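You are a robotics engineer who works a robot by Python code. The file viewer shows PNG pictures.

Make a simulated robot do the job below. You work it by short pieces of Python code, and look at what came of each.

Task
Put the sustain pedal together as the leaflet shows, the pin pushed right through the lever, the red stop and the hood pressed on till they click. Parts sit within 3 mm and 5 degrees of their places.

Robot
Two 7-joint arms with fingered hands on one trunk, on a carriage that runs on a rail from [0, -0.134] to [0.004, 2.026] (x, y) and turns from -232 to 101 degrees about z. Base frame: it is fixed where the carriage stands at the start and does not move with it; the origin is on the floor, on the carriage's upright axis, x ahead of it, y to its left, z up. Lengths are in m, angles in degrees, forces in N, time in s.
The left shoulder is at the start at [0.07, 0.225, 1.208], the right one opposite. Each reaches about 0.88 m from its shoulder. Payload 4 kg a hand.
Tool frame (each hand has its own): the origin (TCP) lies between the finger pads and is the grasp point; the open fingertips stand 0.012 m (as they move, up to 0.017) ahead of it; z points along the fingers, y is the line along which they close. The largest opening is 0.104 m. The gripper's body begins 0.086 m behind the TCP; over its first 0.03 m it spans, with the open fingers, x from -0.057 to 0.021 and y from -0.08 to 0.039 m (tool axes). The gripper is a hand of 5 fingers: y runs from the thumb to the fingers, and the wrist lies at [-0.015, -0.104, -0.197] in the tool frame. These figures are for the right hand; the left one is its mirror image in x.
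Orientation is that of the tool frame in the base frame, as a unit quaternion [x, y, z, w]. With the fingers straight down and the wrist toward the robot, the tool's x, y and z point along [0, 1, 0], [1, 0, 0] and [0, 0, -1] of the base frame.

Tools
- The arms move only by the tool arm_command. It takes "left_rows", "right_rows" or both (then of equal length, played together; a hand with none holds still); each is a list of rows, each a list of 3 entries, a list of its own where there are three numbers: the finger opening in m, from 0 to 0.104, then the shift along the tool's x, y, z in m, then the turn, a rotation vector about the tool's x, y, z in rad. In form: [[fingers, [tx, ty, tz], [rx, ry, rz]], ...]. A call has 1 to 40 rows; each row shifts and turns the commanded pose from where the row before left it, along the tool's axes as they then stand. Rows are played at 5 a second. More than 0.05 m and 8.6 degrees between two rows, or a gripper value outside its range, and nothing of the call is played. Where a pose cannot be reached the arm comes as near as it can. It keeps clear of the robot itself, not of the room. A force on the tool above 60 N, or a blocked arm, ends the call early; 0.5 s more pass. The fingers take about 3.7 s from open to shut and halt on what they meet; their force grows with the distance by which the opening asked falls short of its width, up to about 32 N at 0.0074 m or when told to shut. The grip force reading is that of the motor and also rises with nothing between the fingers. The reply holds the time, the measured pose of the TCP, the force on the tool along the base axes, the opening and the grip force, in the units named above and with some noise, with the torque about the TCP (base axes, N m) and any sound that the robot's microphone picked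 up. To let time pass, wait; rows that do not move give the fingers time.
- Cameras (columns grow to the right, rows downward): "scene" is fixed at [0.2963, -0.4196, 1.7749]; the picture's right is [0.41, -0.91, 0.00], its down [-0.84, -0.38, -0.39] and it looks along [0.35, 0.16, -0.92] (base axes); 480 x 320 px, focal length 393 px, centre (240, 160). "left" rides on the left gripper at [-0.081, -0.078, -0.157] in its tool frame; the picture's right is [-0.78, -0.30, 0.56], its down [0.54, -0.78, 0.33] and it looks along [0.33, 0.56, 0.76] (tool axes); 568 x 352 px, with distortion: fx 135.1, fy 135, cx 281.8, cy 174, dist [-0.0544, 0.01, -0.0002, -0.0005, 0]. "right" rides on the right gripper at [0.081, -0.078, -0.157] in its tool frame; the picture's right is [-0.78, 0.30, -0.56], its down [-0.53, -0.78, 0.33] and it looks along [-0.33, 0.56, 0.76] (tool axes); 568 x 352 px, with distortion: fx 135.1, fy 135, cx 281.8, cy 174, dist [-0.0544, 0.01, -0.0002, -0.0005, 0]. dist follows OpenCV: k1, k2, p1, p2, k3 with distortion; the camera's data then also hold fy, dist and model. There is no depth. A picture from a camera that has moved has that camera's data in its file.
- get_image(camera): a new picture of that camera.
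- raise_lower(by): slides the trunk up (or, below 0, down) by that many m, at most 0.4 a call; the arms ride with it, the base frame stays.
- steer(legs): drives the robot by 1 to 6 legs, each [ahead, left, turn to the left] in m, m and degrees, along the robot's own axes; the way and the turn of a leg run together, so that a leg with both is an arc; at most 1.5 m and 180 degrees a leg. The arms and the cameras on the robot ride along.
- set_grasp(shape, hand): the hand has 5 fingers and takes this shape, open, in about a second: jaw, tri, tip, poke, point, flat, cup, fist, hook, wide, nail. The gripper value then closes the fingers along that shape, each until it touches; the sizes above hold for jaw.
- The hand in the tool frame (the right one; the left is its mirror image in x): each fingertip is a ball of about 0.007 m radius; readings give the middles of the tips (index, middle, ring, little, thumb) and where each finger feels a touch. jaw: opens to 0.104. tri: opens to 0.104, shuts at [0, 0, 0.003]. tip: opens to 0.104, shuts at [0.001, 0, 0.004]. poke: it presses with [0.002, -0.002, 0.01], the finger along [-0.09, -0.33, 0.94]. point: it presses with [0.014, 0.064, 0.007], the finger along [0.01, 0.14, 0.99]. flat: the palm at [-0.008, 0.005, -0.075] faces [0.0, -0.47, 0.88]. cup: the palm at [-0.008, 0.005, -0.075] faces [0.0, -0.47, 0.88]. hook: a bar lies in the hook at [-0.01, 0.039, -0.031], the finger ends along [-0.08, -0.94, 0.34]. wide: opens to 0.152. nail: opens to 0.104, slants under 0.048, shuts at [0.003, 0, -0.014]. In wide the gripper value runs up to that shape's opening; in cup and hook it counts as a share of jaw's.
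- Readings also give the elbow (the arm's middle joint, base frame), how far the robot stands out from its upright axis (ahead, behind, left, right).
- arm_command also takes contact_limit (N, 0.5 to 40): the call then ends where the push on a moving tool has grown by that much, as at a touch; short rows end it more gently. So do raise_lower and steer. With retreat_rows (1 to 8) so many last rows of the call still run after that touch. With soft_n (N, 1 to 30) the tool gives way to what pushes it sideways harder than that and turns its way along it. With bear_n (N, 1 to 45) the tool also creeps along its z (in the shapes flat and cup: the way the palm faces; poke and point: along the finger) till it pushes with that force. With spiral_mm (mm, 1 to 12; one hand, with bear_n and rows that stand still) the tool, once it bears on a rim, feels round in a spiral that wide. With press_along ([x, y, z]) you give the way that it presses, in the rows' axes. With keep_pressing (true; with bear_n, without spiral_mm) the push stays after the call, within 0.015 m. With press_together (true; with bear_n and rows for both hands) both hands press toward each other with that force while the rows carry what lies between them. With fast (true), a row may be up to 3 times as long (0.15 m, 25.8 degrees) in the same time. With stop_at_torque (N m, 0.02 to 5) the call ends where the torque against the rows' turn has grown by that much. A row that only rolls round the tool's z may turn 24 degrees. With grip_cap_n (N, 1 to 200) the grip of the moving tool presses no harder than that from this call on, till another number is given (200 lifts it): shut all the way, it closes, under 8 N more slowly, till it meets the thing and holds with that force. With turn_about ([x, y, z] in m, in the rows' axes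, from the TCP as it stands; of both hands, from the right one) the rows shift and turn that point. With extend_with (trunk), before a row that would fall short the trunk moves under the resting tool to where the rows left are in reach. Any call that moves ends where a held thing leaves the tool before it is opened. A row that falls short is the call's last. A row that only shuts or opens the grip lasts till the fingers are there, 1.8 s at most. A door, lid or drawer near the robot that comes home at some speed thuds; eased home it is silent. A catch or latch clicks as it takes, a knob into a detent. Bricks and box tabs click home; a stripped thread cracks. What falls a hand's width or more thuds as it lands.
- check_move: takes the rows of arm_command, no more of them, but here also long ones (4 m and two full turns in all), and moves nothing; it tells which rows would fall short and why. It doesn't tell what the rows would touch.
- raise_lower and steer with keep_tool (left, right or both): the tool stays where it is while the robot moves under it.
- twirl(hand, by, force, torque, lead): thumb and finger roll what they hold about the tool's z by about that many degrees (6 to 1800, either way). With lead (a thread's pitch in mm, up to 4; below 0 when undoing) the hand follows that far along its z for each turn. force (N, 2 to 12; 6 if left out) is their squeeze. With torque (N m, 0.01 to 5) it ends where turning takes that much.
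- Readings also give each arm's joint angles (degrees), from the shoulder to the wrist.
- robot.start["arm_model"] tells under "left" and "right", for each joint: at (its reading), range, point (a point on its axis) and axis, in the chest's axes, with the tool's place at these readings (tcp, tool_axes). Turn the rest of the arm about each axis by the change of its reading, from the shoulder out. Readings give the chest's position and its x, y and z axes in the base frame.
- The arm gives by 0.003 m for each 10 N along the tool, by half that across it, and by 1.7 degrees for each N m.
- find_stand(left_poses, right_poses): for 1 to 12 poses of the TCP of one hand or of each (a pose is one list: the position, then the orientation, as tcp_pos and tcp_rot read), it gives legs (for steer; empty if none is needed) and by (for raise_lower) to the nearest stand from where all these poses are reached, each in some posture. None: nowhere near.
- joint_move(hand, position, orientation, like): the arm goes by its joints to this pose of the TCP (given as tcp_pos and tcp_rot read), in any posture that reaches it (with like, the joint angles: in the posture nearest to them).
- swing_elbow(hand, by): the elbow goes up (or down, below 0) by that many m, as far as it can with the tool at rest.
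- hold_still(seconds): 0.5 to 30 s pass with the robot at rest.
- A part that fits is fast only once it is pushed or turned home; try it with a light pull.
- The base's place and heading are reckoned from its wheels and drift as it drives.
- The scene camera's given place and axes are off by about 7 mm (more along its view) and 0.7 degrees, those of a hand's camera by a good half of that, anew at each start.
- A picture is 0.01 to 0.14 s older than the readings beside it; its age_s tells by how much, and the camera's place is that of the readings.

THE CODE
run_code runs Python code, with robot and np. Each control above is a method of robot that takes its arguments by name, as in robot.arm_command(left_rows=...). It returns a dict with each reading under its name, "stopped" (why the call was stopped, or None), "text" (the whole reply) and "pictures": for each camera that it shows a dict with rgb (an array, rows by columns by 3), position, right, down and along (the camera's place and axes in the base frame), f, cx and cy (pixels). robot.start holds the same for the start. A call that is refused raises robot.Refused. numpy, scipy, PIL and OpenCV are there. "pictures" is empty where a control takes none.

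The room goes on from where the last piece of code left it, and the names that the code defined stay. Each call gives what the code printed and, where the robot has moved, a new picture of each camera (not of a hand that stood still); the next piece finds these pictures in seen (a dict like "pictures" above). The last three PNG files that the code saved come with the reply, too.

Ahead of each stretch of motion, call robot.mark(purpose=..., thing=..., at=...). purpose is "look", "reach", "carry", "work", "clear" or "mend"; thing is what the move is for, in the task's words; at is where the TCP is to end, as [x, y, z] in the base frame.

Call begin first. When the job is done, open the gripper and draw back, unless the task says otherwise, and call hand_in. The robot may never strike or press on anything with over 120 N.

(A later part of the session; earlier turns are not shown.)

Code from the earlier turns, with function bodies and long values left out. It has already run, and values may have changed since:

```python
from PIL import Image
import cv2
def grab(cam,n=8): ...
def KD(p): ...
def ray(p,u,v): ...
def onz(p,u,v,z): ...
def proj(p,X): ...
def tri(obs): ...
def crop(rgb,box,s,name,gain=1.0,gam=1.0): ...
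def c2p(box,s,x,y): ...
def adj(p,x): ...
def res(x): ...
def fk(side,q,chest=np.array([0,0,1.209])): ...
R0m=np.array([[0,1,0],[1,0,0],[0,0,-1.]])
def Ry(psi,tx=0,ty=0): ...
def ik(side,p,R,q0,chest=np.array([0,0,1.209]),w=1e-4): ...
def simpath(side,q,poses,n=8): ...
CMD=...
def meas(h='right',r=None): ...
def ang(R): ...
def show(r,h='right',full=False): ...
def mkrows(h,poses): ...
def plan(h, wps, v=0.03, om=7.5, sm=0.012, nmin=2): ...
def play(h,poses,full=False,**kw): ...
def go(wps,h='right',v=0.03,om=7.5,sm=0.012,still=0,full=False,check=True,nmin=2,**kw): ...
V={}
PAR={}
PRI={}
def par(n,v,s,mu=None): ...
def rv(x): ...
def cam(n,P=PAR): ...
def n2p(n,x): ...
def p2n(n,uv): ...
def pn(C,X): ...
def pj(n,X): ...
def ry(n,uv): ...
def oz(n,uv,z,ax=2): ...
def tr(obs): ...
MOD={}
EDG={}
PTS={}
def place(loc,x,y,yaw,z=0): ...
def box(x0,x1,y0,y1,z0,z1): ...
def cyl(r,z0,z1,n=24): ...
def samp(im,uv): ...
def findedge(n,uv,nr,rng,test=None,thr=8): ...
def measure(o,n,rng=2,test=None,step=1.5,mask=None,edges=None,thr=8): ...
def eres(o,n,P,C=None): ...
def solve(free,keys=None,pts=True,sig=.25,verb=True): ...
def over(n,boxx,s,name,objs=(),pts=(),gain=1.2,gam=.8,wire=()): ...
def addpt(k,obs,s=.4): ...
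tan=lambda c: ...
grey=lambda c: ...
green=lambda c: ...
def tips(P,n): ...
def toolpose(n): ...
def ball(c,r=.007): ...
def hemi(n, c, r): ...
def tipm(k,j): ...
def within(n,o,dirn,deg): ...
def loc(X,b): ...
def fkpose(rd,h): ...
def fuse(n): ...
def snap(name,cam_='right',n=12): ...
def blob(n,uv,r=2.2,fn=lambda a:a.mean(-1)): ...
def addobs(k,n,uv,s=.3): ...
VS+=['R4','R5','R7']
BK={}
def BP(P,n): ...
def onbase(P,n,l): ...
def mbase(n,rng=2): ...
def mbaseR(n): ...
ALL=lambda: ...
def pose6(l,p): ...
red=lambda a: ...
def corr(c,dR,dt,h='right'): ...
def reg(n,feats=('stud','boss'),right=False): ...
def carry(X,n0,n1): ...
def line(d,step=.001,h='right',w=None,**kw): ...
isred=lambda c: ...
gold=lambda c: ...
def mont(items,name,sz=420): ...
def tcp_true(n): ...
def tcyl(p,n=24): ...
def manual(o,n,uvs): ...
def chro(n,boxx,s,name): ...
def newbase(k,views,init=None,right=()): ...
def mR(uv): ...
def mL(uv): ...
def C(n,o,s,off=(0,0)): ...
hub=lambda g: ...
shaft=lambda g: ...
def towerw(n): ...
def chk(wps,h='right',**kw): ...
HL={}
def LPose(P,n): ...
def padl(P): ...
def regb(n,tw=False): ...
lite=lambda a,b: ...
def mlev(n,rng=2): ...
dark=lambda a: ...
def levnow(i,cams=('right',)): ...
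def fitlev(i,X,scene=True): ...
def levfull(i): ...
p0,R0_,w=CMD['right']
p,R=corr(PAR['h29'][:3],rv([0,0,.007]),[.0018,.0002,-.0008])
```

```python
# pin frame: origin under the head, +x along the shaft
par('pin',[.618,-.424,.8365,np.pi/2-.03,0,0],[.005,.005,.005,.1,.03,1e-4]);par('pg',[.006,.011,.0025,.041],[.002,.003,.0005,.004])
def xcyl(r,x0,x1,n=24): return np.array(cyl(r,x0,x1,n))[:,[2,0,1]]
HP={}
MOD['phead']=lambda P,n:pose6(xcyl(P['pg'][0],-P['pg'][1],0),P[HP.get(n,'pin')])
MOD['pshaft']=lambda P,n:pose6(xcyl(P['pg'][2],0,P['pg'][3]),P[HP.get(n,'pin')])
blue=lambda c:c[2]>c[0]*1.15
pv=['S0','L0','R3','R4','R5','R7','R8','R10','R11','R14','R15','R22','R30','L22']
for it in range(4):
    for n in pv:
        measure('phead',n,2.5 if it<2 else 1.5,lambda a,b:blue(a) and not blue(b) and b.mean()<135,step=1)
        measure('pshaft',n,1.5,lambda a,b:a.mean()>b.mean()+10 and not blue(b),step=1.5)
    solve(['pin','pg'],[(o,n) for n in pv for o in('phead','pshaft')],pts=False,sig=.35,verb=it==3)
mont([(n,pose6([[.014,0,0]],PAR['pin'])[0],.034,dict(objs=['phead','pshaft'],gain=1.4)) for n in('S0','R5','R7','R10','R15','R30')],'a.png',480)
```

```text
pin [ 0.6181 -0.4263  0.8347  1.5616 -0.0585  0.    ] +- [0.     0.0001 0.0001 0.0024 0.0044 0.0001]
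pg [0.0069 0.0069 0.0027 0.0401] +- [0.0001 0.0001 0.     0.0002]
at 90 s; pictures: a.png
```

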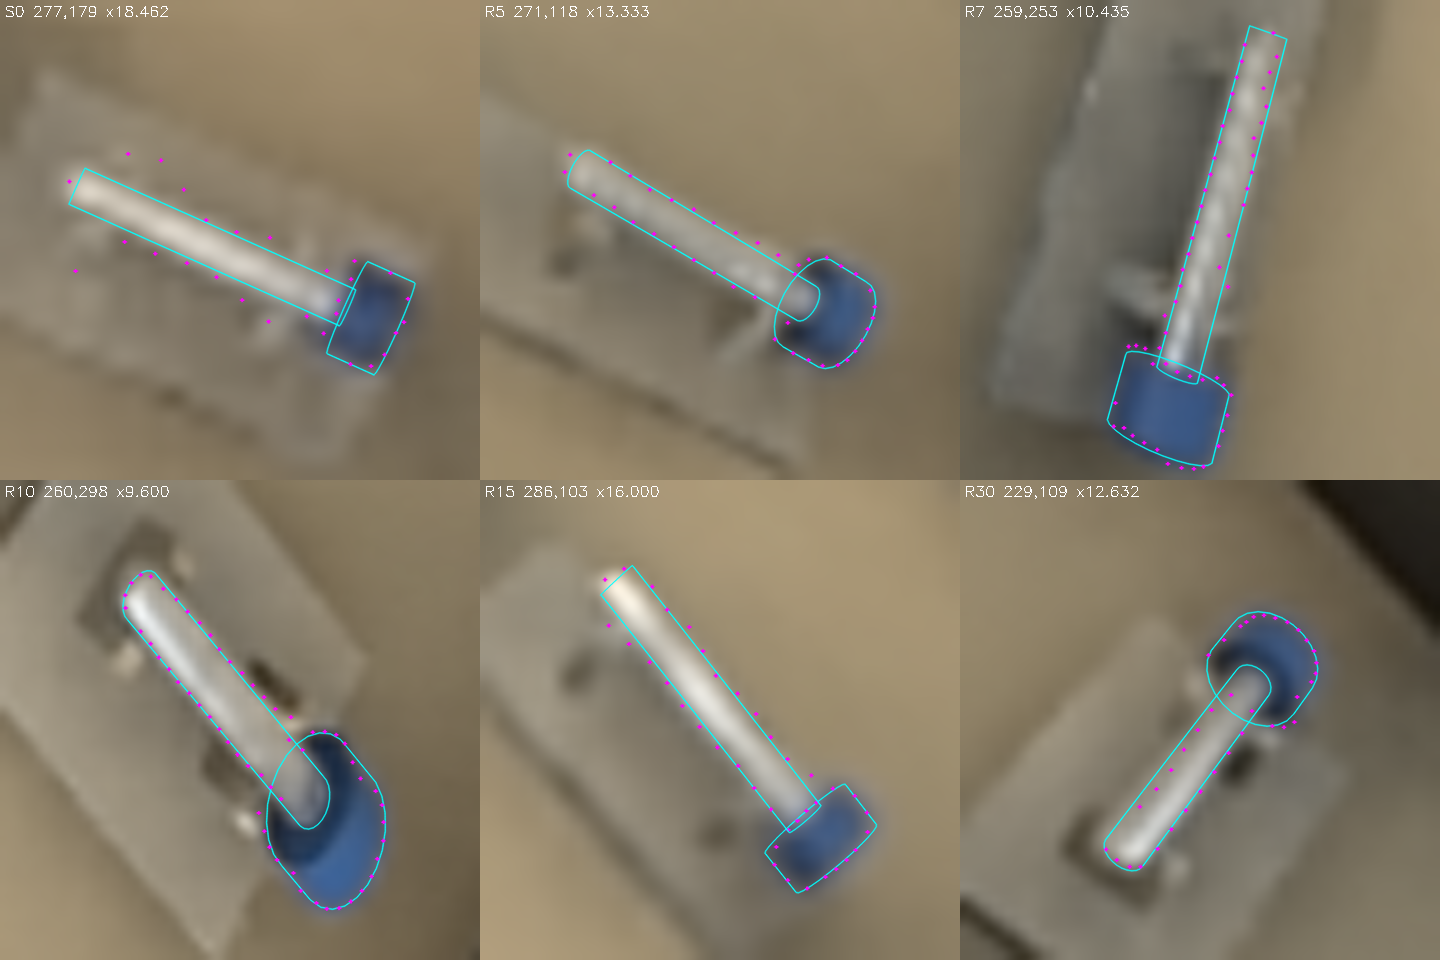

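```python
PRI['pin'][0][4]=0;PRI['pin'][1][4]=.001;PAR['pin'][4]=0
solve(['pin','pg'],[(o,n) for n in pv for o in('phead','pshaft')],pts=False,sig=.35)
hc=pose6([[-PAR['pg'][1]/2,0,0]],PAR['pin'])[0]
Rn=rv([0,0,PAR['pin'][3]-np.pi/2])@rv([-np.radians(20),0,0])@R0m
tg=hc-Rn@[0.0003,0,.0035];print(hc,tg,Rn@[-.015,-.104,-.197])
p,R,w=CMD['right']
chk([(p+[0,0,.04],R,.04),(tg+[0,0,.06],Rn,None),(tg,Rn,None),(tg+[0,.04,.02],Rn,None),(tg+[0,.09,.02],Rn,None)])
robot.mark(purpose='clear',thing='lever',at=(p+[0,0,.04]).tolist())
r=play('right',[(p,R,.04)])
r=go([(p+[.003,0,.04],Ry(-85),.05)],v=.015)
robot.mark(purpose='reach',thing='pin',at=tg.tolist())
show(robot.set_grasp(shape='tip',hand='right'))
r=go([(tg+[0,0,.058],Rn,.025),(tg+[0,0,.02],Rn,.025)],v=.012,om=6)
print(r['right_fingertips'],r['right_joint angles'])
for n,c in(('R32','right'),('S32','scene'),('L32','left')):snap(n,c);cam(n);VS.append(n);BK[n]='b20'
over('R32',(60,60,340,300),5,'a.png',['base','phead','pshaft','hood'],gain=1.5)
```

```text
pin [ 0.6179 -0.4258  0.8353  1.5447 -0.0018  0.    ] +- [0.0001 0.0001 0.0001 0.0023 0.001  0.0001]
pg [0.0067 0.0072 0.0027 0.0388] +- [0.0001 0.0001 0.     0.0002]
[ 0.61779299 -0.42943638  0.83533548] [ 0.61781687 -0.42852153  0.83872701] [-0.1025745   0.05597772  0.19024975]
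10 every row is in reach
t 91.3 stop None pos [ 0.5304 -0.3196  0.8556] zyx [-89.89   0.11  -0.  ] F [0.3, 0.0, -0.4] T [0.02, -0.02, -0.01] w 0.0403 ff 0.0 elb [0.2282, -0.1955, 0.9091]
    left_mean force: [-0.13, -0.01, 0.03]
    right_mean force: [0.17, 0.11, -0.02]
    right joints allow a turn about the tool's z of: [130.0, -280.0]
    stops so far: 1
t 92.8 stop None pos [ 0.5337 -0.3205  0.8963] zyx [-85.07  -0.    -0.11] F [-0.4, 0.1, 0.1] T [-0.03, 0.0, 0.0] w 0.0485 ff 0.0 elb [0.2425, -0.2044, 0.9192]
    right joints allow a turn about the tool's z of: [140.0, -270.0]
    stops so far: 1
t 93.7 stop None pos [ 0.5335 -0.3204  0.896 ] zyx [-85.3    0.11  -0.  ] F [-0.2, -0.1, 0.6] T [0.01, 0.02, 0.02] w 0.0958 ff 0.0 elb [0.2425, -0.2044, 0.9192]
    stops so far: 1
t 98.0 stop None pos [ 0.6197 -0.4285  0.8577] zyx [ -1.38   0.57 -20.04] F [0.2, 0.4, 0.6] T [0.0, -0.01, -0.01] w 0.0241 ff 0.1 elb [0.2075, -0.3431, 0.9595]
    right joints allow a turn about the tool's z of: [130.0, -90.0]
    stops so far: 1
[[0.0004, 0.0184, 0.0047], [-0.008, -0.0028, -0.047], [-0.0251, -0.0073, -0.0549], [-0.0369, -0.0076, -0.0618], [0.0008, -0.0199, 0.0029]] [25.3, 34.0, -0.8, 82.7, 17.1, -70.3, -8.6]
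at 98 s; pictures: scene, right, a.png
```

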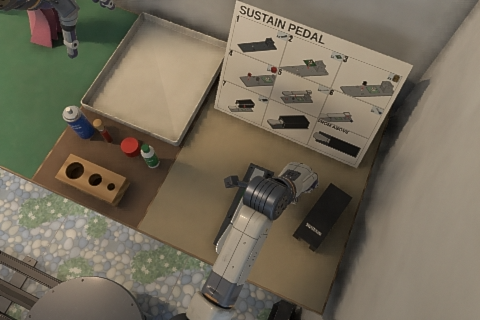

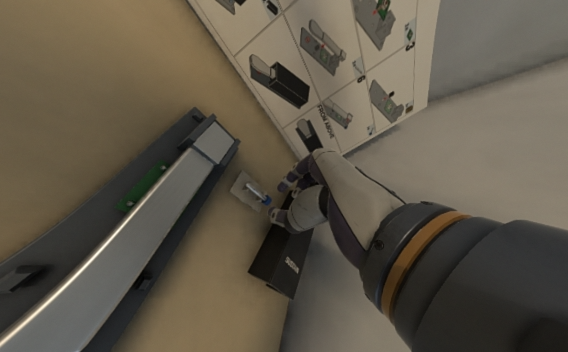

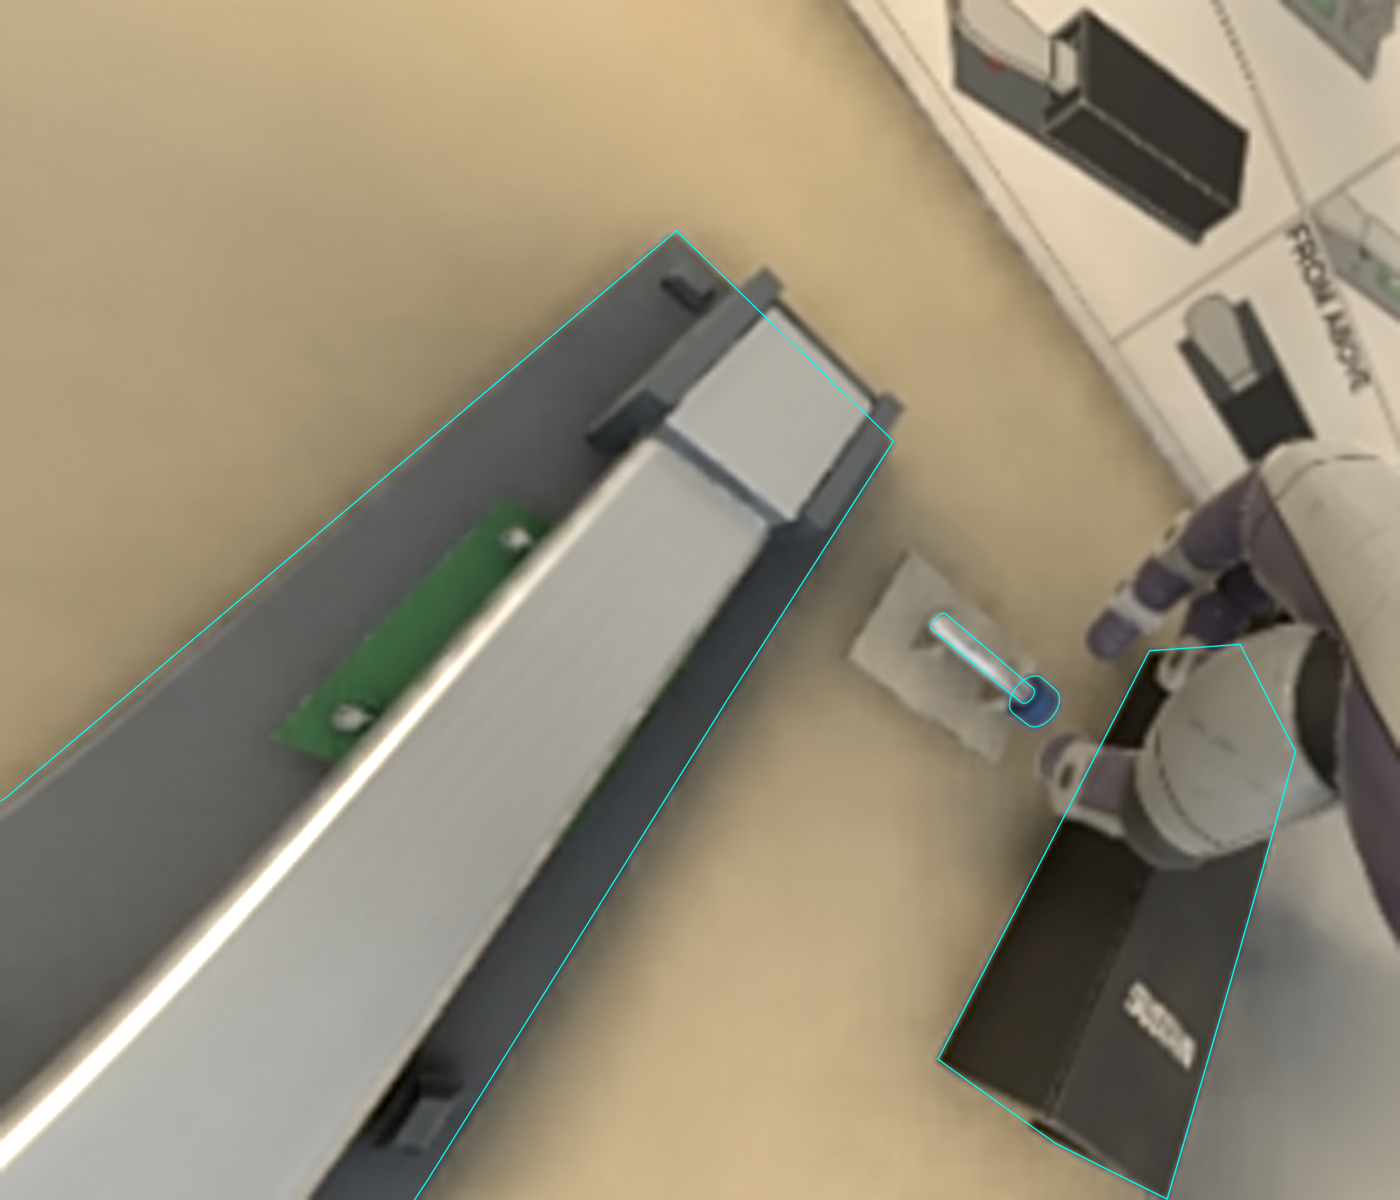

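```python
def mpin(n,rng=1.5,hm=None,sm=None):
    return measure('phead',n,rng,lambda a,b:blue(a) and not blue(b) and b.mean()<135 and not(b[2]>b[1]+2 and b[0]>b[1]),step=1,mask=hm),measure('pshaft',n,rng,lambda a,b:a.mean()>b.mean()+10 and not blue(b),step=1.2,mask=sm)
def regp(n):
    for it in range(2):
        mpin(n);measure('hood',n,2,lambda a,b:a.max()<60 and b.mean()>60 and tan(b));mbase(n,2)
        solve(['v_'+n],[(o,n) for o in('base','hood','phead','pshaft')],pts=False,sig=.35,verb=False)
    e=tcp_true(n)[0]-CMD['right'][0];print(n,PAR['v_'+n].round(4),'err',e.round(4));return e
e=regp('R32')
r=go([(tg-e,Rn,None)],v=.005,contact_limit=2.5)
for n,c in(('R33','right'),):snap(n,c);cam(n);VS.append(n);BK[n]='b20'
e=regp('R33');p,R=tcp_true('R33');print('head in tool',(R.T@(hc-p)).round(4),r['right_fingertips'])
over('R33',(235,160,315,240),13,'a.png',['phead','pshaft','idx','thb'],gain=1.5)
```

```text
R32 [ 0.0001  0.0001  0.0003 -0.0001 -0.0006 -0.0001] err [ 0.002  -0.0007  0.0003]
t 99.8 stop None pos [ 0.6168 -0.4284  0.8376] zyx [ -1.38   0.57 -20.04] F [-0.6, 1.2, 0.7] T [0.02, 0.0, -0.04] w 0.0241 ff 0.1 elb [0.2013, -0.3409, 0.9534]
    right joints allow a turn about the tool's z of: [130.0, -90.0]
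    stops so far: 1
R33 [ 0.0001  0.0003  0.0003  0.0002 -0.0002 -0.0004] err [ 0.0017 -0.0006 -0.0001]
head in tool [0.0001 0.0003 0.0031] [[0.0004, 0.0184, 0.0047], [-0.008, -0.0028, -0.047], [-0.0251, -0.0073, -0.0549], [-0.0369, -0.0076, -0.0618], [0.0008, -0.0199, 0.0029]]
at 100 s; pictures: scene, right, a.png
```

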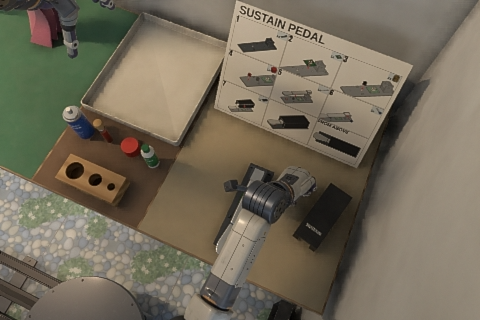

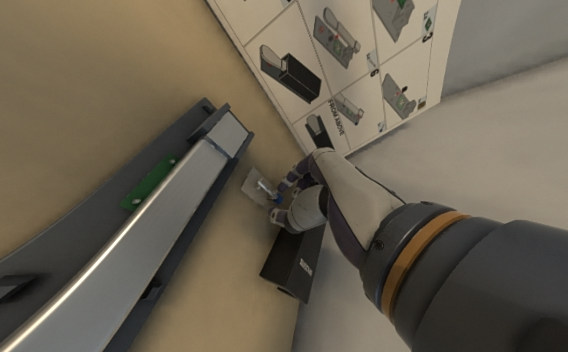

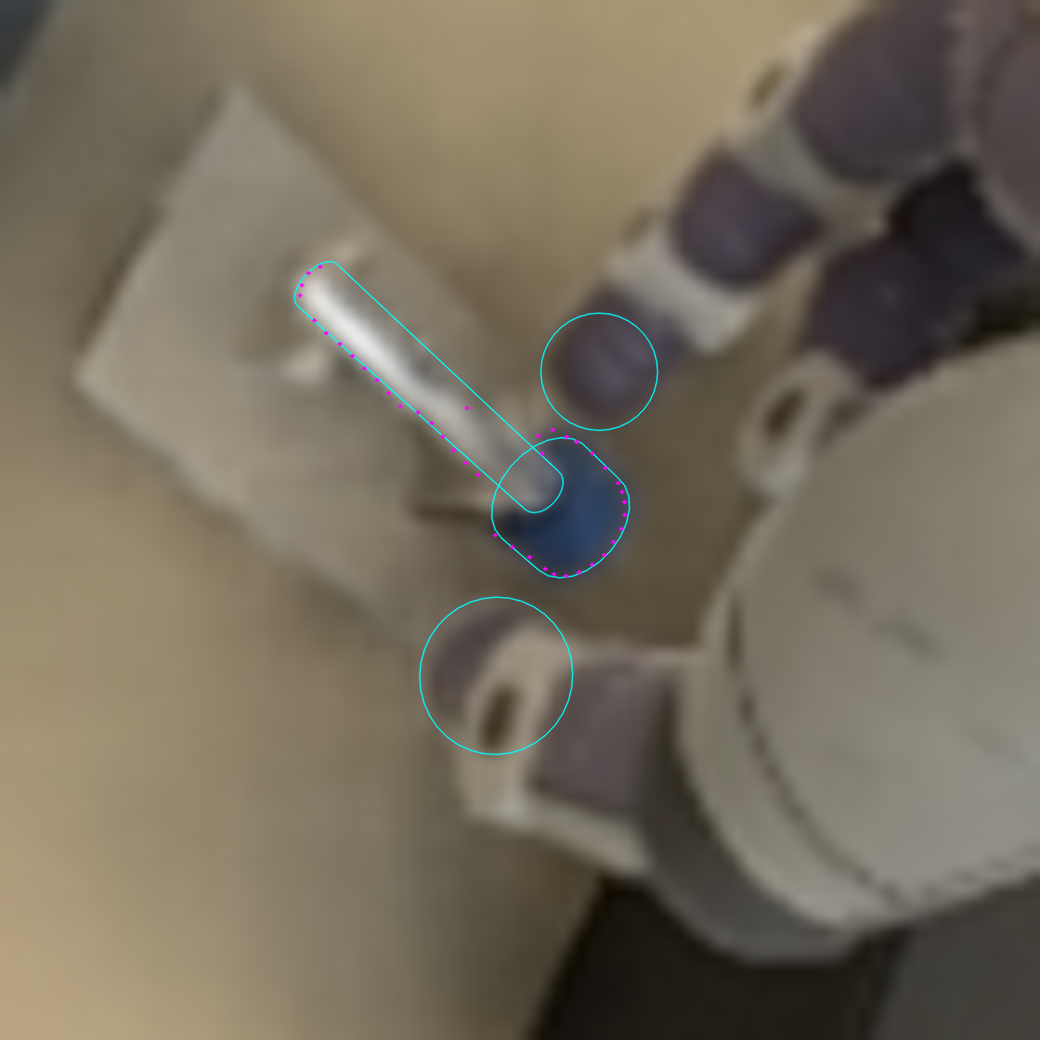

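```python
p,R,w=CMD['right']
r=play('right',[(p,R,0.)]*2,grip_cap_n=12);print(r['right_fingertips'])
def sn(i,cams='R'):
    for c in cams:
        n=c+str(i);snap(n,{'R':'right','L':'left','S':'scene'}[c]);cam(n);VS.append(n);BK[n]=BNOW[0]
        if c=='S':PRI['v_'+n][1][:]=1e-4
BNOW=['b20']
sn(34)
over('R34',(235,160,315,240),13,'a.png',[carry(MOD[o](PAR,'R33'),'R33','R34') for o in('phead','pshaft')],gain=1.5)
```

```text
t 101.6 stop None pos [ 0.6169 -0.428   0.8373] zyx [ -1.38   0.57 -20.04] F [1.3, 0.2, -0.2] T [-0.02, -0.01, -0.02] w 0.0085 ff 12.1 elb [0.2013, -0.3409, 0.9534]
    left_mean force: [-0.03, -0.08, -0.07]
    right_mean force: [0.06, -0.12, 0.16]
    right_touch: [[0.0016, 0.005, 0.0045], -, -, -, [0.0, -0.0077, 0.0028]]
    right joints allow a turn about the tool's z of: [130.0, -90.0]
    stops so far: 1
[[0.0013, 0.01, 0.004], [-0.0078, -0.0029, -0.0547], [-0.0242, -0.0072, -0.0621], [-0.0357, -0.0083, -0.0682], [0.0, -0.013, 0.0017]]
at 102 s; pictures: scene, right, a.png
```

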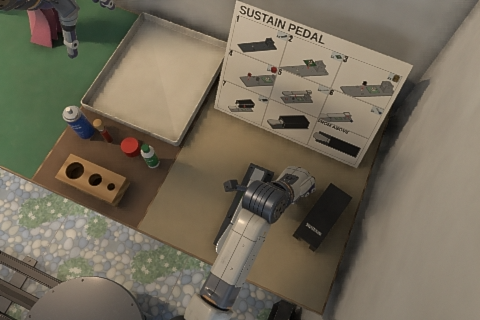

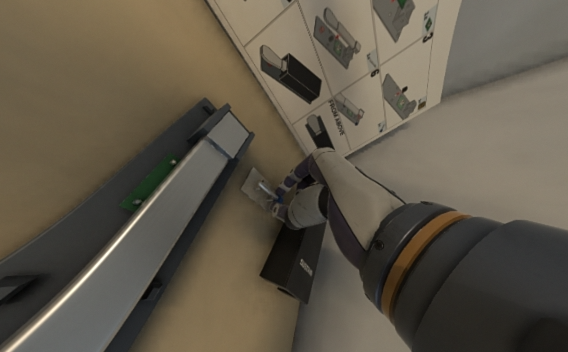

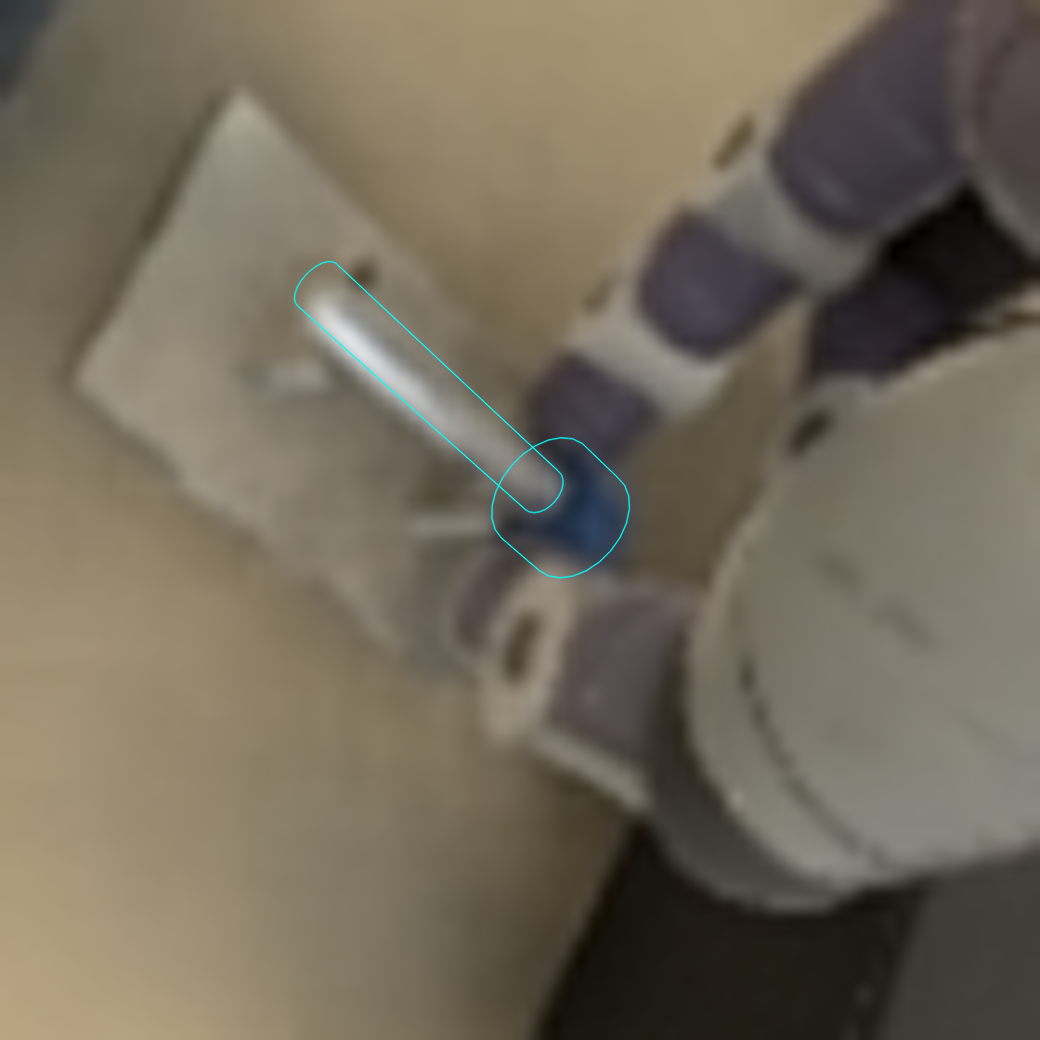

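```python
hole=onbase(PAR,'R33',[PAR['tw'][5],-PAR['tw'][2],PAR['tw'][6]])[0];print(hole)
p0,R,w=CMD['right']
p,R=corr(hc,rv([0,0,np.pi/2+PAR['b20'][2]-PAR['pin'][3]]),[hole[0]-hc[0]+.0012,.034,hole[2]-hc[2]])
robot.mark(purpose='carry',thing='pin',at=(p+[0,.014,0]).tolist())
r=go([(p0+[0,0,.018],None,None),(p,R,None)],v=.008,sm=.005)
sn(35,'RLS');print(r['right_fingertips'])
def regt(n):
    for it in range(2):
        measure('hood',n,2,lambda a,b:a.max()<60 and b.mean()>60 and tan(b));mbase(n,2)
        solve(['v_'+n],[(o,n) for o in('base','hood')],pts=False,sig=.35,verb=False)
    print(n,PAR['v_'+n].round(4))
regt('R35');regt('L35');regt('R34')
Xp=[carry(MOD[o](PAR,'R33'),'R33','R35') for o in('phead','pshaft')]
over('R35',(205,105,305,225),11,'a.png',Xp+['base'],wire=towerw('R35')[:2],gain=1.5)
mont([(n,hole+[0,-.03,0],.05,dict(objs=Xp,gain=1.6)) for n in('L35','S35')],'b.png',700)
```

```text
[ 0.62017937 -0.33828485  0.85318169]
t 103.8 stop None pos [ 0.6202 -0.3929  0.8561] zyx [  0.07   0.4  -20.28] F [0.3, -0.6, 0.3] T [-0.02, -0.01, 0.02] w 0.0087 ff 12.4 elb [0.2096, -0.3332, 0.9548]
    right_touch: [[0.0007, 0.0051, 0.0042], -, -, -, [0.0006, -0.0084, 0.0028]]
    right joints allow a turn about the tool's z of: [140.0, -100.0]
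    stops so far: 1
[[0.0013, 0.01, 0.004], [-0.0087, -0.0024, -0.0589], [-0.0258, -0.0034, -0.0662], [-0.0367, -0.0059, -0.0709], [0.0012, -0.014, 0.0016]]
R35 [ 0.0003 -0.0008 -0.0002  0.     -0.0005 -0.0004]
L35 [ 0.0004 -0.0001  0.0002 -0.0007 -0.0014  0.0004]
R34 [ 0.0001  0.      0.      0.0007 -0.0002 -0.0005]
at 104 s; pictures: scene, right, a.png, b.png
```

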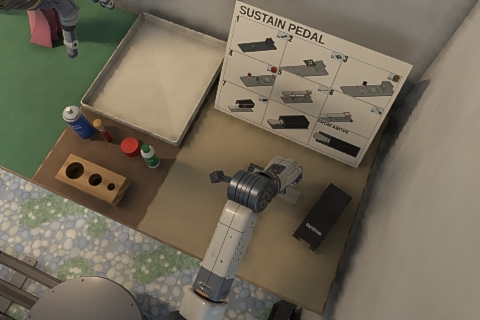

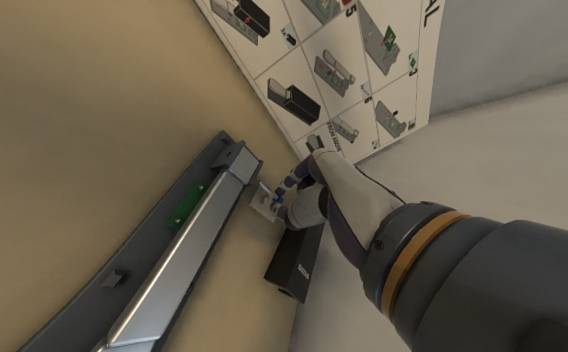

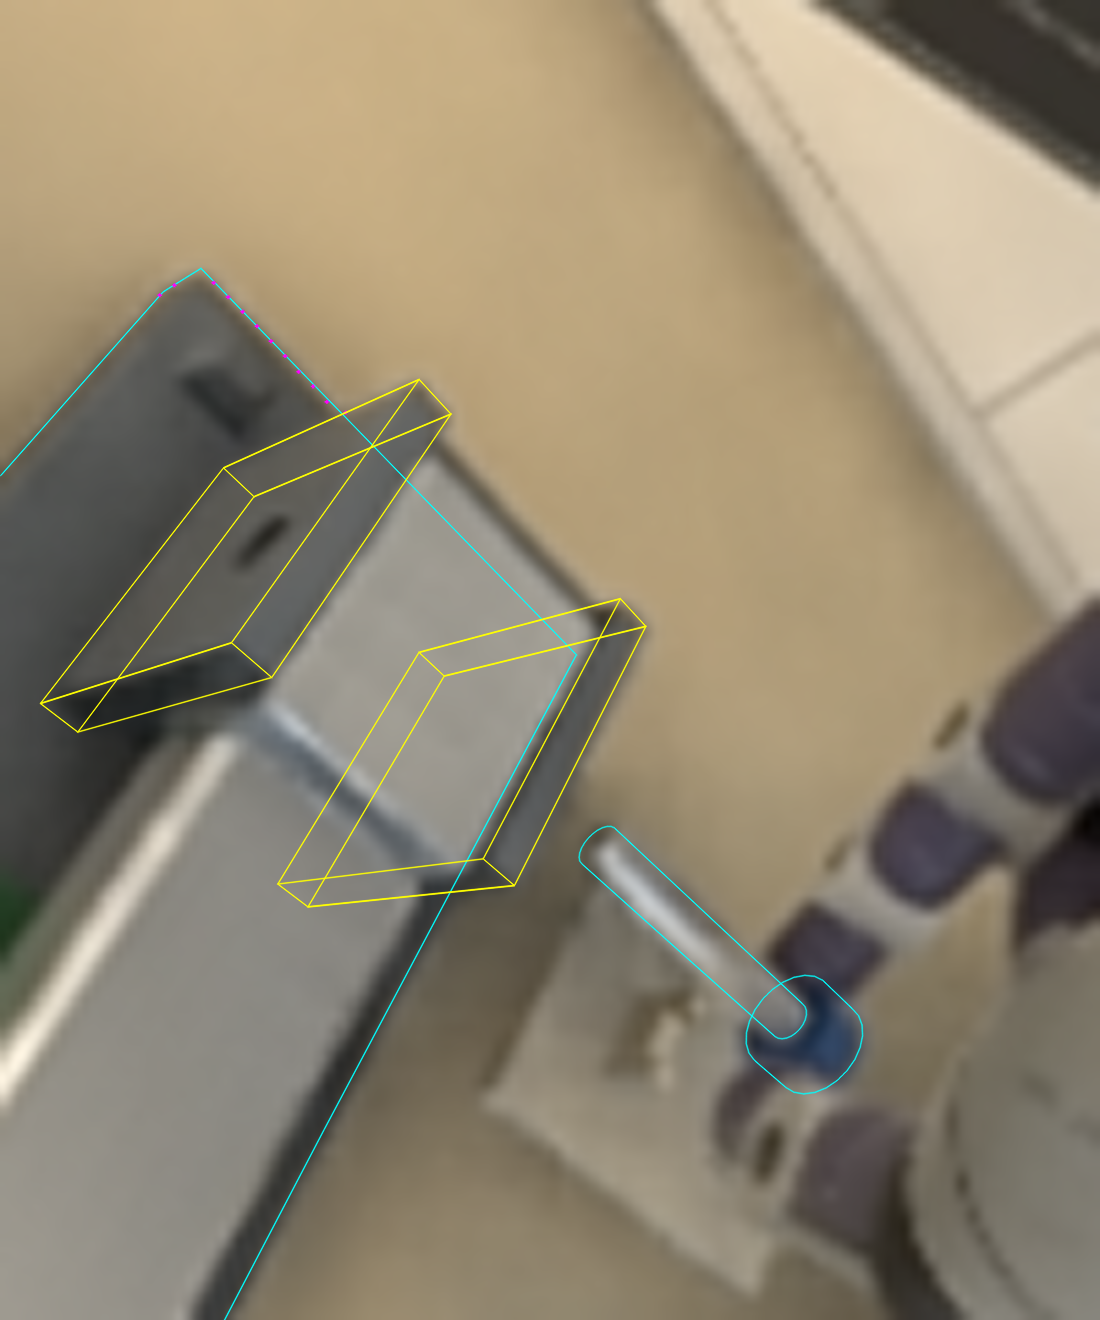

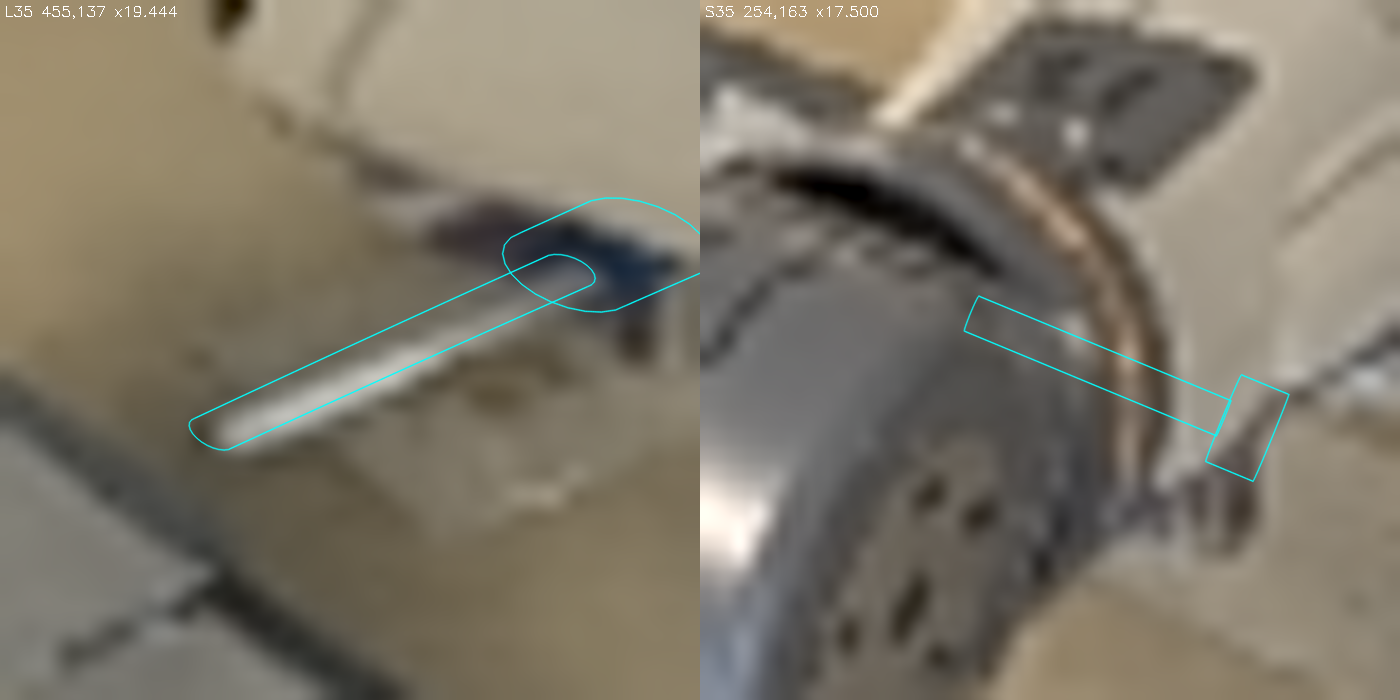

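```python
for n,c in(('R35','right'),('L35','left')):V[n]['fl']=grab(c,40)['fl']
# register on the tower itself
MOD['ckL']=lambda P,n:(lambda g:onbase(P,n,box(g[0],g[1],g[3],g[2],.0065,g[4])[4:]))(P['tw'])
MOD['ckR']=lambda P,n:(lambda g:onbase(P,n,box(g[0],g[1],-g[2],-g[3],.0065,g[4])[4:]))(P['tw'])
uv=blob('R35',pj('R35',PTS['t_hLo'][0](PAR,'R35'))[0],4,dark);print('hole resid',uv-pj('R35',PTS['t_hLo'][0](PAR,'R35'))[0],oz('R35',uv,PTS['t_hLo'][0](PAR,'R35')[0,1],1))
def rect(n,z,xr,yr,name=None,s=.0001,ch=False,gain=1.5):
    xs=np.arange(xr[1],xr[0],-s);ys=np.arange(yr[1],yr[0],-s);Y,X=np.meshgrid(ys,xs)
    uv=pj(n,np.stack([X.ravel(),Y.ravel(),X.ravel()*0+z],1)).reshape(X.shape+(2,)).astype(np.float32)
    a=cv2.remap(V[n]['fl'].astype(np.float32),uv[...,0],uv[...,1],cv2.INTER_CUBIC)
    if ch: c=(a[...,2]/(a[...,0]+1)-.6)/.5*255;im=np.stack([c]*3,-1)
    else: im=255*np.clip(a*gain/255,0,1)**.8
    im=np.ascontiguousarray(np.clip(im,0,255).astype(np.uint8))
    for x in np.arange(np.ceil(xr[0]*200)/200,xr[1],.005):
        j=int((xr[1]-x)/s);im[j:j+1,::6]=(0,255,255);cv2.putText(im,'%.3f'%x,(0,j-2),0,.4,(255,255,0),1)
    for y in np.arange(np.ceil(yr[0]*100)/100,yr[1],.01):
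        j=int((yr[1]-y)/s);im[::6,j:j+1]=(0,255,255);cv2.putText(im,'%.2f'%y,(j+2,12),0,.4,(255,255,0),1)
    return im
rows=[]
for n,z,y0 in(('R35',.8532,-.405),('L35',.8532,-.405),('R33',.8353,-.44),('L22',.8353,-.44)):
    rows.append(np.hstack([rect(n,z,(.606,.632),(y0,y0+.07),ch=c)[:258,:698] for c in(False,True)]))
Image.fromarray(np.vstack(rows)).save('a.png')
print(cam('R35')[0],cam('L35')[0],tcp_true('R35')[0],tcp_true('R34')[0],tcp_true('R33')[0])
print(carry(pose6([[0,0,0],[.0388,0,0]],PAR['pin']),'R33','R35'))
```

```text
hole resid [ 0.47194329 -0.40877866] [ 0.62071357 -0.3020423   0.85363813]
[ 0.54477602 -0.26317016  0.97708303] [ 0.54933378 -0.05871658  1.38047302] [ 0.62077239 -0.39369875  0.85606513] [ 0.61764921 -0.4282626   0.83767715] [ 0.61751457 -0.42847519  0.8382857 ]
[[ 0.62106044 -0.39105452  0.85311098]
 [ 0.6210835  -0.35225457  0.85305647]]
at 104 s; pictures: a.png
```

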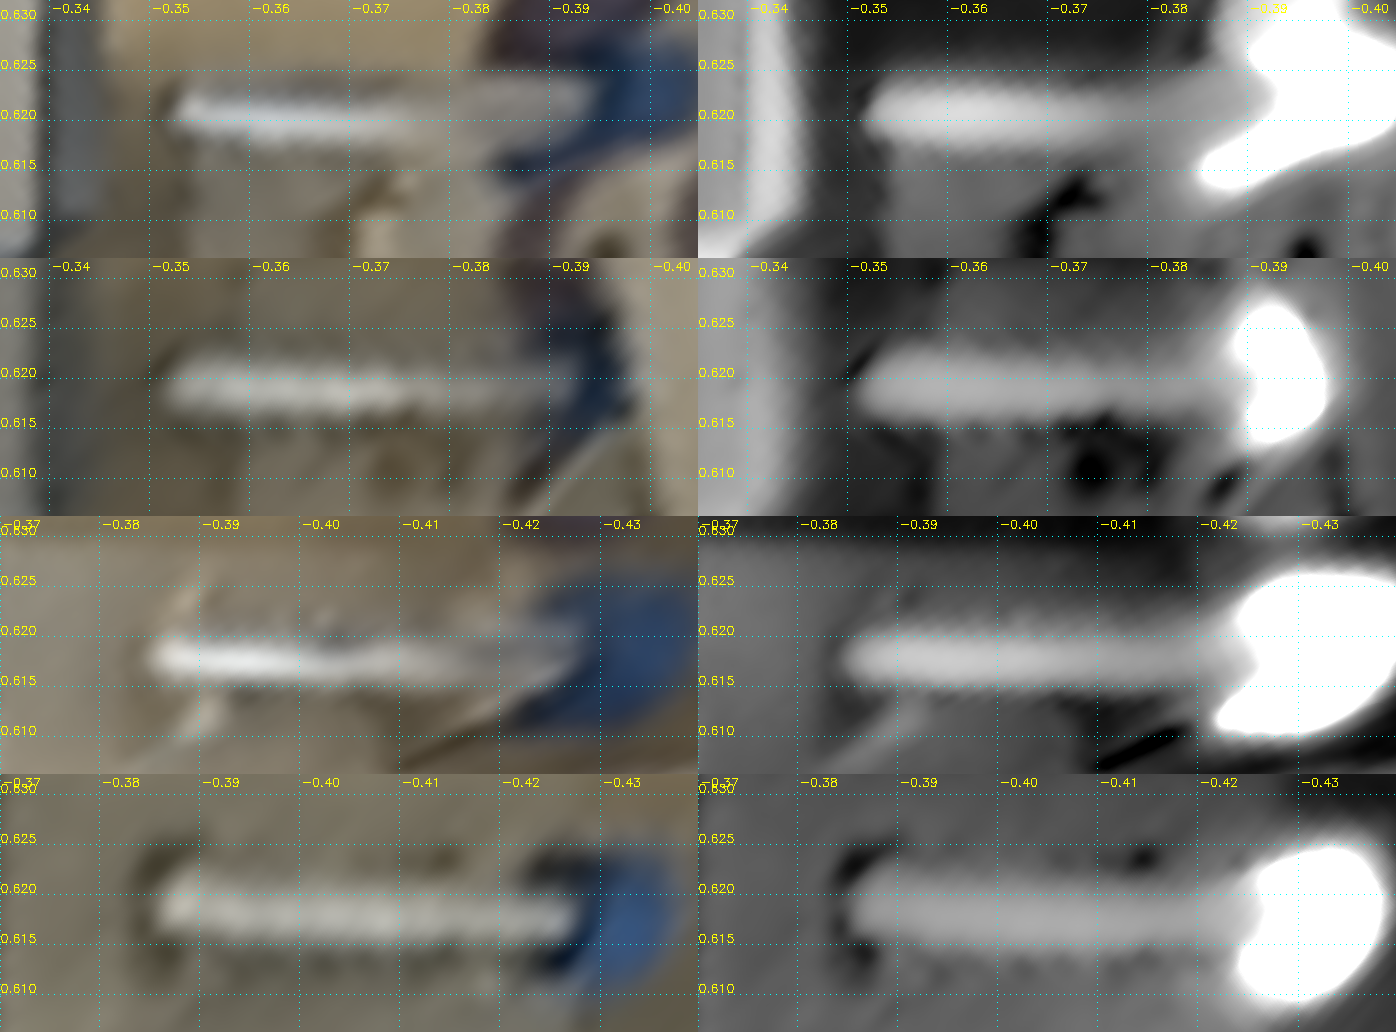

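```python
regt('L32')
par('hF',PAR['h31'],[.001,.001,.0005,.01,.005,.01])
vs=['R31','R32','R33','R34','R35','L32','L35']
for n in vs:HL[n]='hF'
for it in range(2):
    for n in vs:measure('hubtop',n,1.5,lambda a,b:a.mean()>b.mean()+12,step=1)
    solve(['hF'],[('hubtop',n) for n in vs if n[0]=='R'],pts=False,sig=.35,verb=it)
for n in vs:
    e=eres('hubtop',n,PAR);i,j=EDG[('hubtop',n)][:2];print(n,{(int(a),int(b)):round(float(np.median(e[(i==a)&(j==b)])),2) for a,b in sorted(set(zip(i,j)))})
rows=[]
for n in('R35','L35'):
    rows.append(np.hstack([rect(n,.862,(.596,.646),(-.35,-.29),gain=1.8)[:498,:598],rect(n,.8532,(.596,.646),(-.37,-.29),gain=2.4)[:498,:798]]))
Image.fromarray(np.vstack(rows)).save('a.png')
crop(np.hstack([V[n]['fl'][172:215,250:292] for n in('R33','R34','R35')]),(0,0,126,43),12,'b.png',1.5,.8)
im=np.array(Image.open('b.png'));im[::60,::4]=(0,255,255)
for k in range(3):im[::4,k*504:(k+1)*504:60]=(0,255,255)
Image.fromarray(im).save('b.png')
```

```text
L32 [ 0.0004 -0.0001  0.0002 -0.0007 -0.0014  0.0005]
hF [ 0.6204 -0.3202  0.8524 -0.0035  0.0025  0.0282] +- [0.0001 0.0001 0.0001 0.0022 0.0024 0.004 ]
R31 {(0, 3): -0.36, (1, 0): 0.33, (2, 1): -0.12, (3, 2): -0.26}
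R32 {(0, 3): -0.08, (1, 0): -0.26, (2, 1): 0.15, (3, 2): -0.11}
R33 {(0, 3): -0.16, (1, 0): -0.35, (2, 1): 0.13, (3, 2): 0.11}
R34 {(0, 3): 0.01, (1, 0): -0.25, (2, 1): -0.07, (3, 2): -0.13}
R35 {(0, 3): 0.37, (1, 0): 0.14, (2, 1): -0.3, (3, 2): -0.22}
L32 {(0, 3): -1.22, (1, 0): 0.15, (2, 1): -0.05, (3, 2): 0.14}
L35 {(0, 3): -1.15, (1, 0): 0.09, (2, 1): -0.04, (3, 2): 0.42}
at 104 s; pictures: a.png, b.png
```

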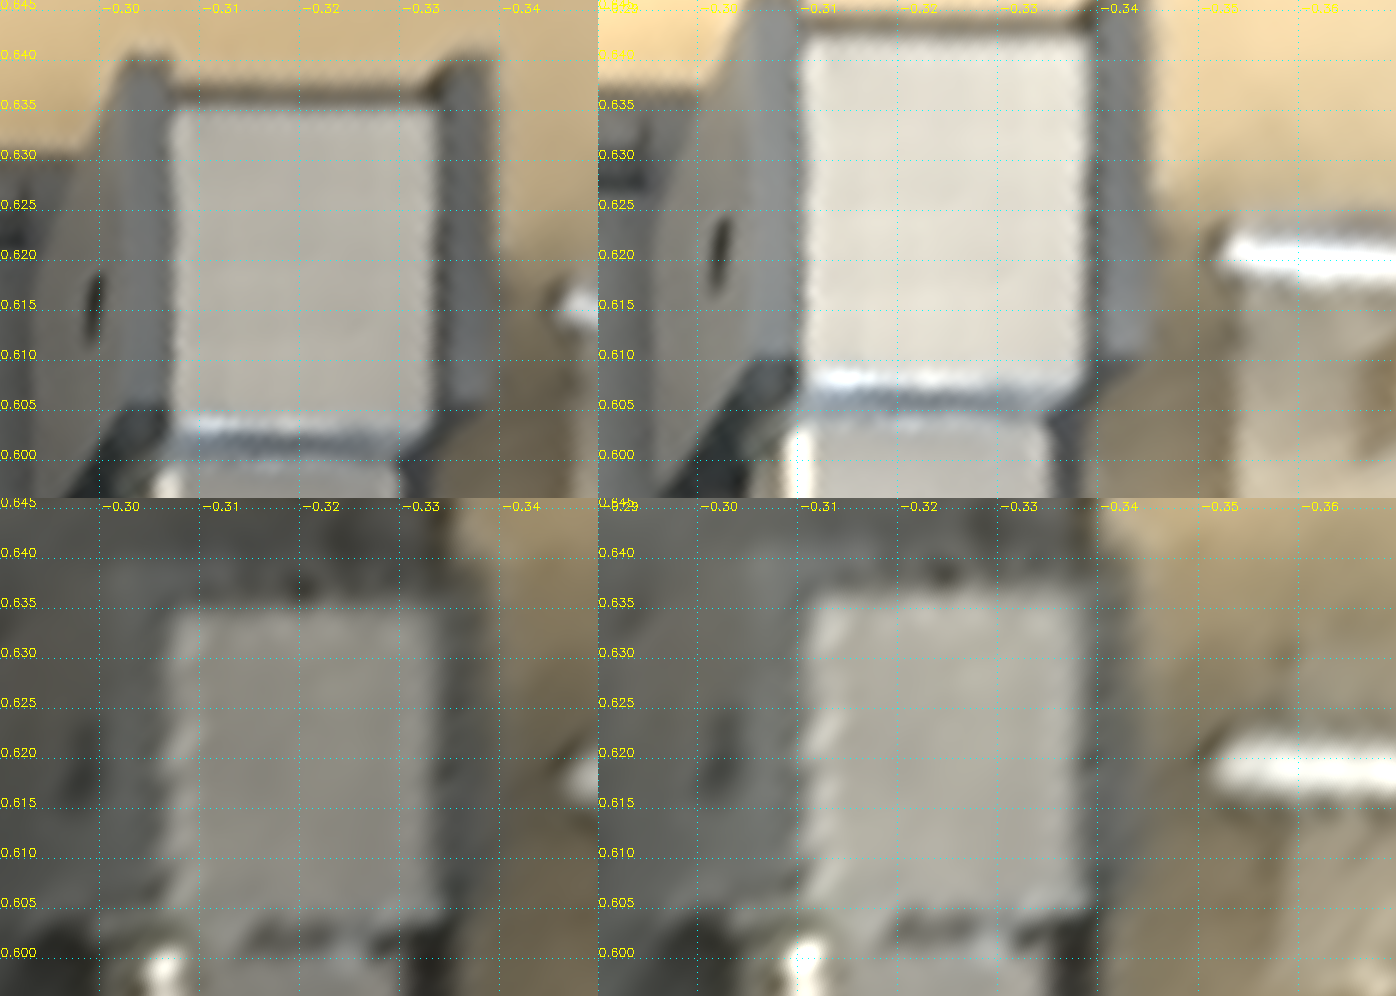

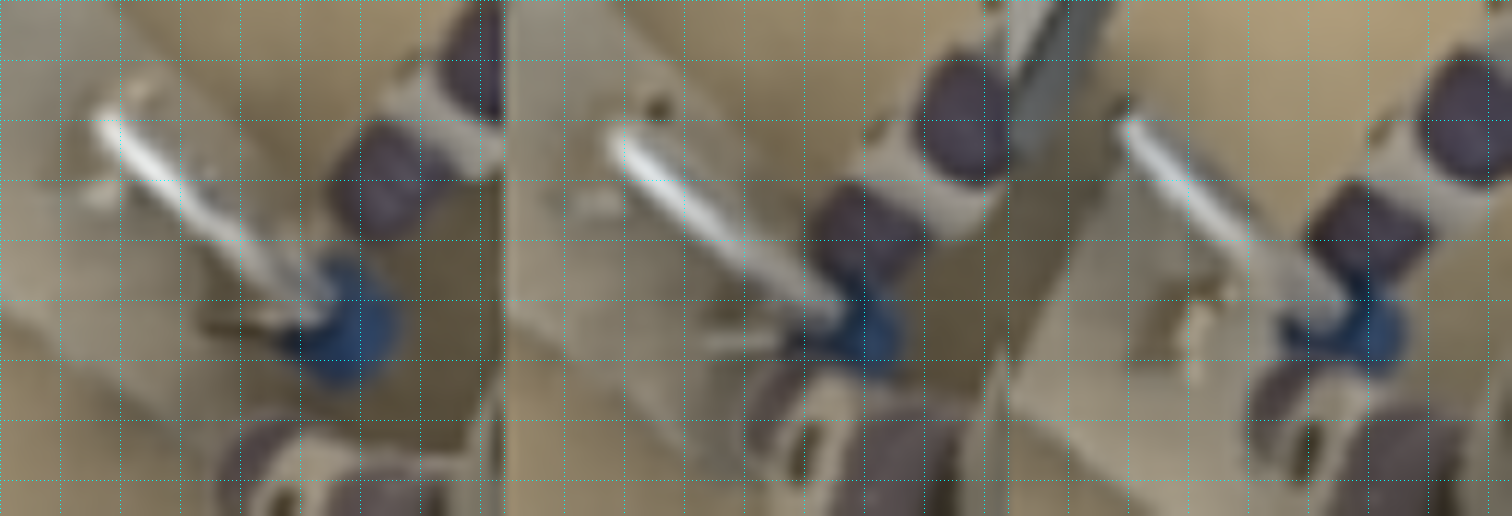

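```python
p0,R,w=CMD['right']
robot.mark(purpose='work',thing='pin',at=(p0+[.0007,.042,-.001]).tolist())
r=go([(p0+[.0007,.0075,-.001],R,None)],v=.004)
def regh(n):
    HL[n]='hF'
    for it in range(2):
        measure('hood',n,2,lambda a,b:a.max()<60 and b.mean()>60 and tan(b));mbase(n,2);measure('hubtop',n,1.5,lambda a,b:a.mean()>b.mean()+12,step=1)
        solve(['v_'+n],[(o,n) for o in('base','hood','hubtop')],pts=False,sig=.35,verb=False)
    H0=PTS['t_hLo'][0](PAR,n)[0];uv=blob(n,pj(n,H0)[0],4,dark)
    print(n,PAR['v_'+n].round(4),'hole seen',oz(n,uv,H0[1],1).round(4),'tcp',tcp_true(n)[0].round(4))
regh('R35')
PIN35=np.array([[.6194,-.3912,.8538],[.6194,-.3524,.8543]])
sn(36,'RL');regh('R36');regt('L36');print(carry(PIN35,'R35','R36').round(4))
rows=[np.hstack([rect(n,.8532,(.606,.634),(-.40,-.29),gain=2.0,ch=c,s=.00008)[:348,:1370]]) for n in('R36','L36') for c in(False,True)]
Image.fromarray(np.vstack(rows)).save('a.png')
```

```text
t 105.0 stop None pos [ 0.6213 -0.3863  0.8554] zyx [  0.07   0.4  -20.28] F [0.0, 0.6, 0.4] T [-0.03, 0.02, 0.03] w 0.0087 ff 11.7 elb [0.2109, -0.3293, 0.9533]
    right_touch: [[0.001, 0.0046, 0.0042], -, -, -, [0.0013, -0.008, 0.0028]]
    right joints allow a turn about the tool's z of: [140.0, -100.0]
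    stops so far: 1
R35 [ 0.0007 -0.0005 -0.0001 -0.0002  0.0002 -0.001 ] hole seen [ 0.6214 -0.302   0.8531] tcp [ 0.621  -0.3935  0.8562]
R36 [ 0.0002  0.     -0.0003  0.0011  0.0005 -0.0007] hole seen [ 0.6205 -0.302   0.853 ] tcp [ 0.6216 -0.3863  0.855 ]
L36 [ 0.0004 -0.0001  0.0001 -0.0007 -0.0014  0.0004]
[[ 0.62   -0.384   0.8526]
 [ 0.62   -0.3452  0.8531]]
at 105 s; pictures: scene, right, a.png
```

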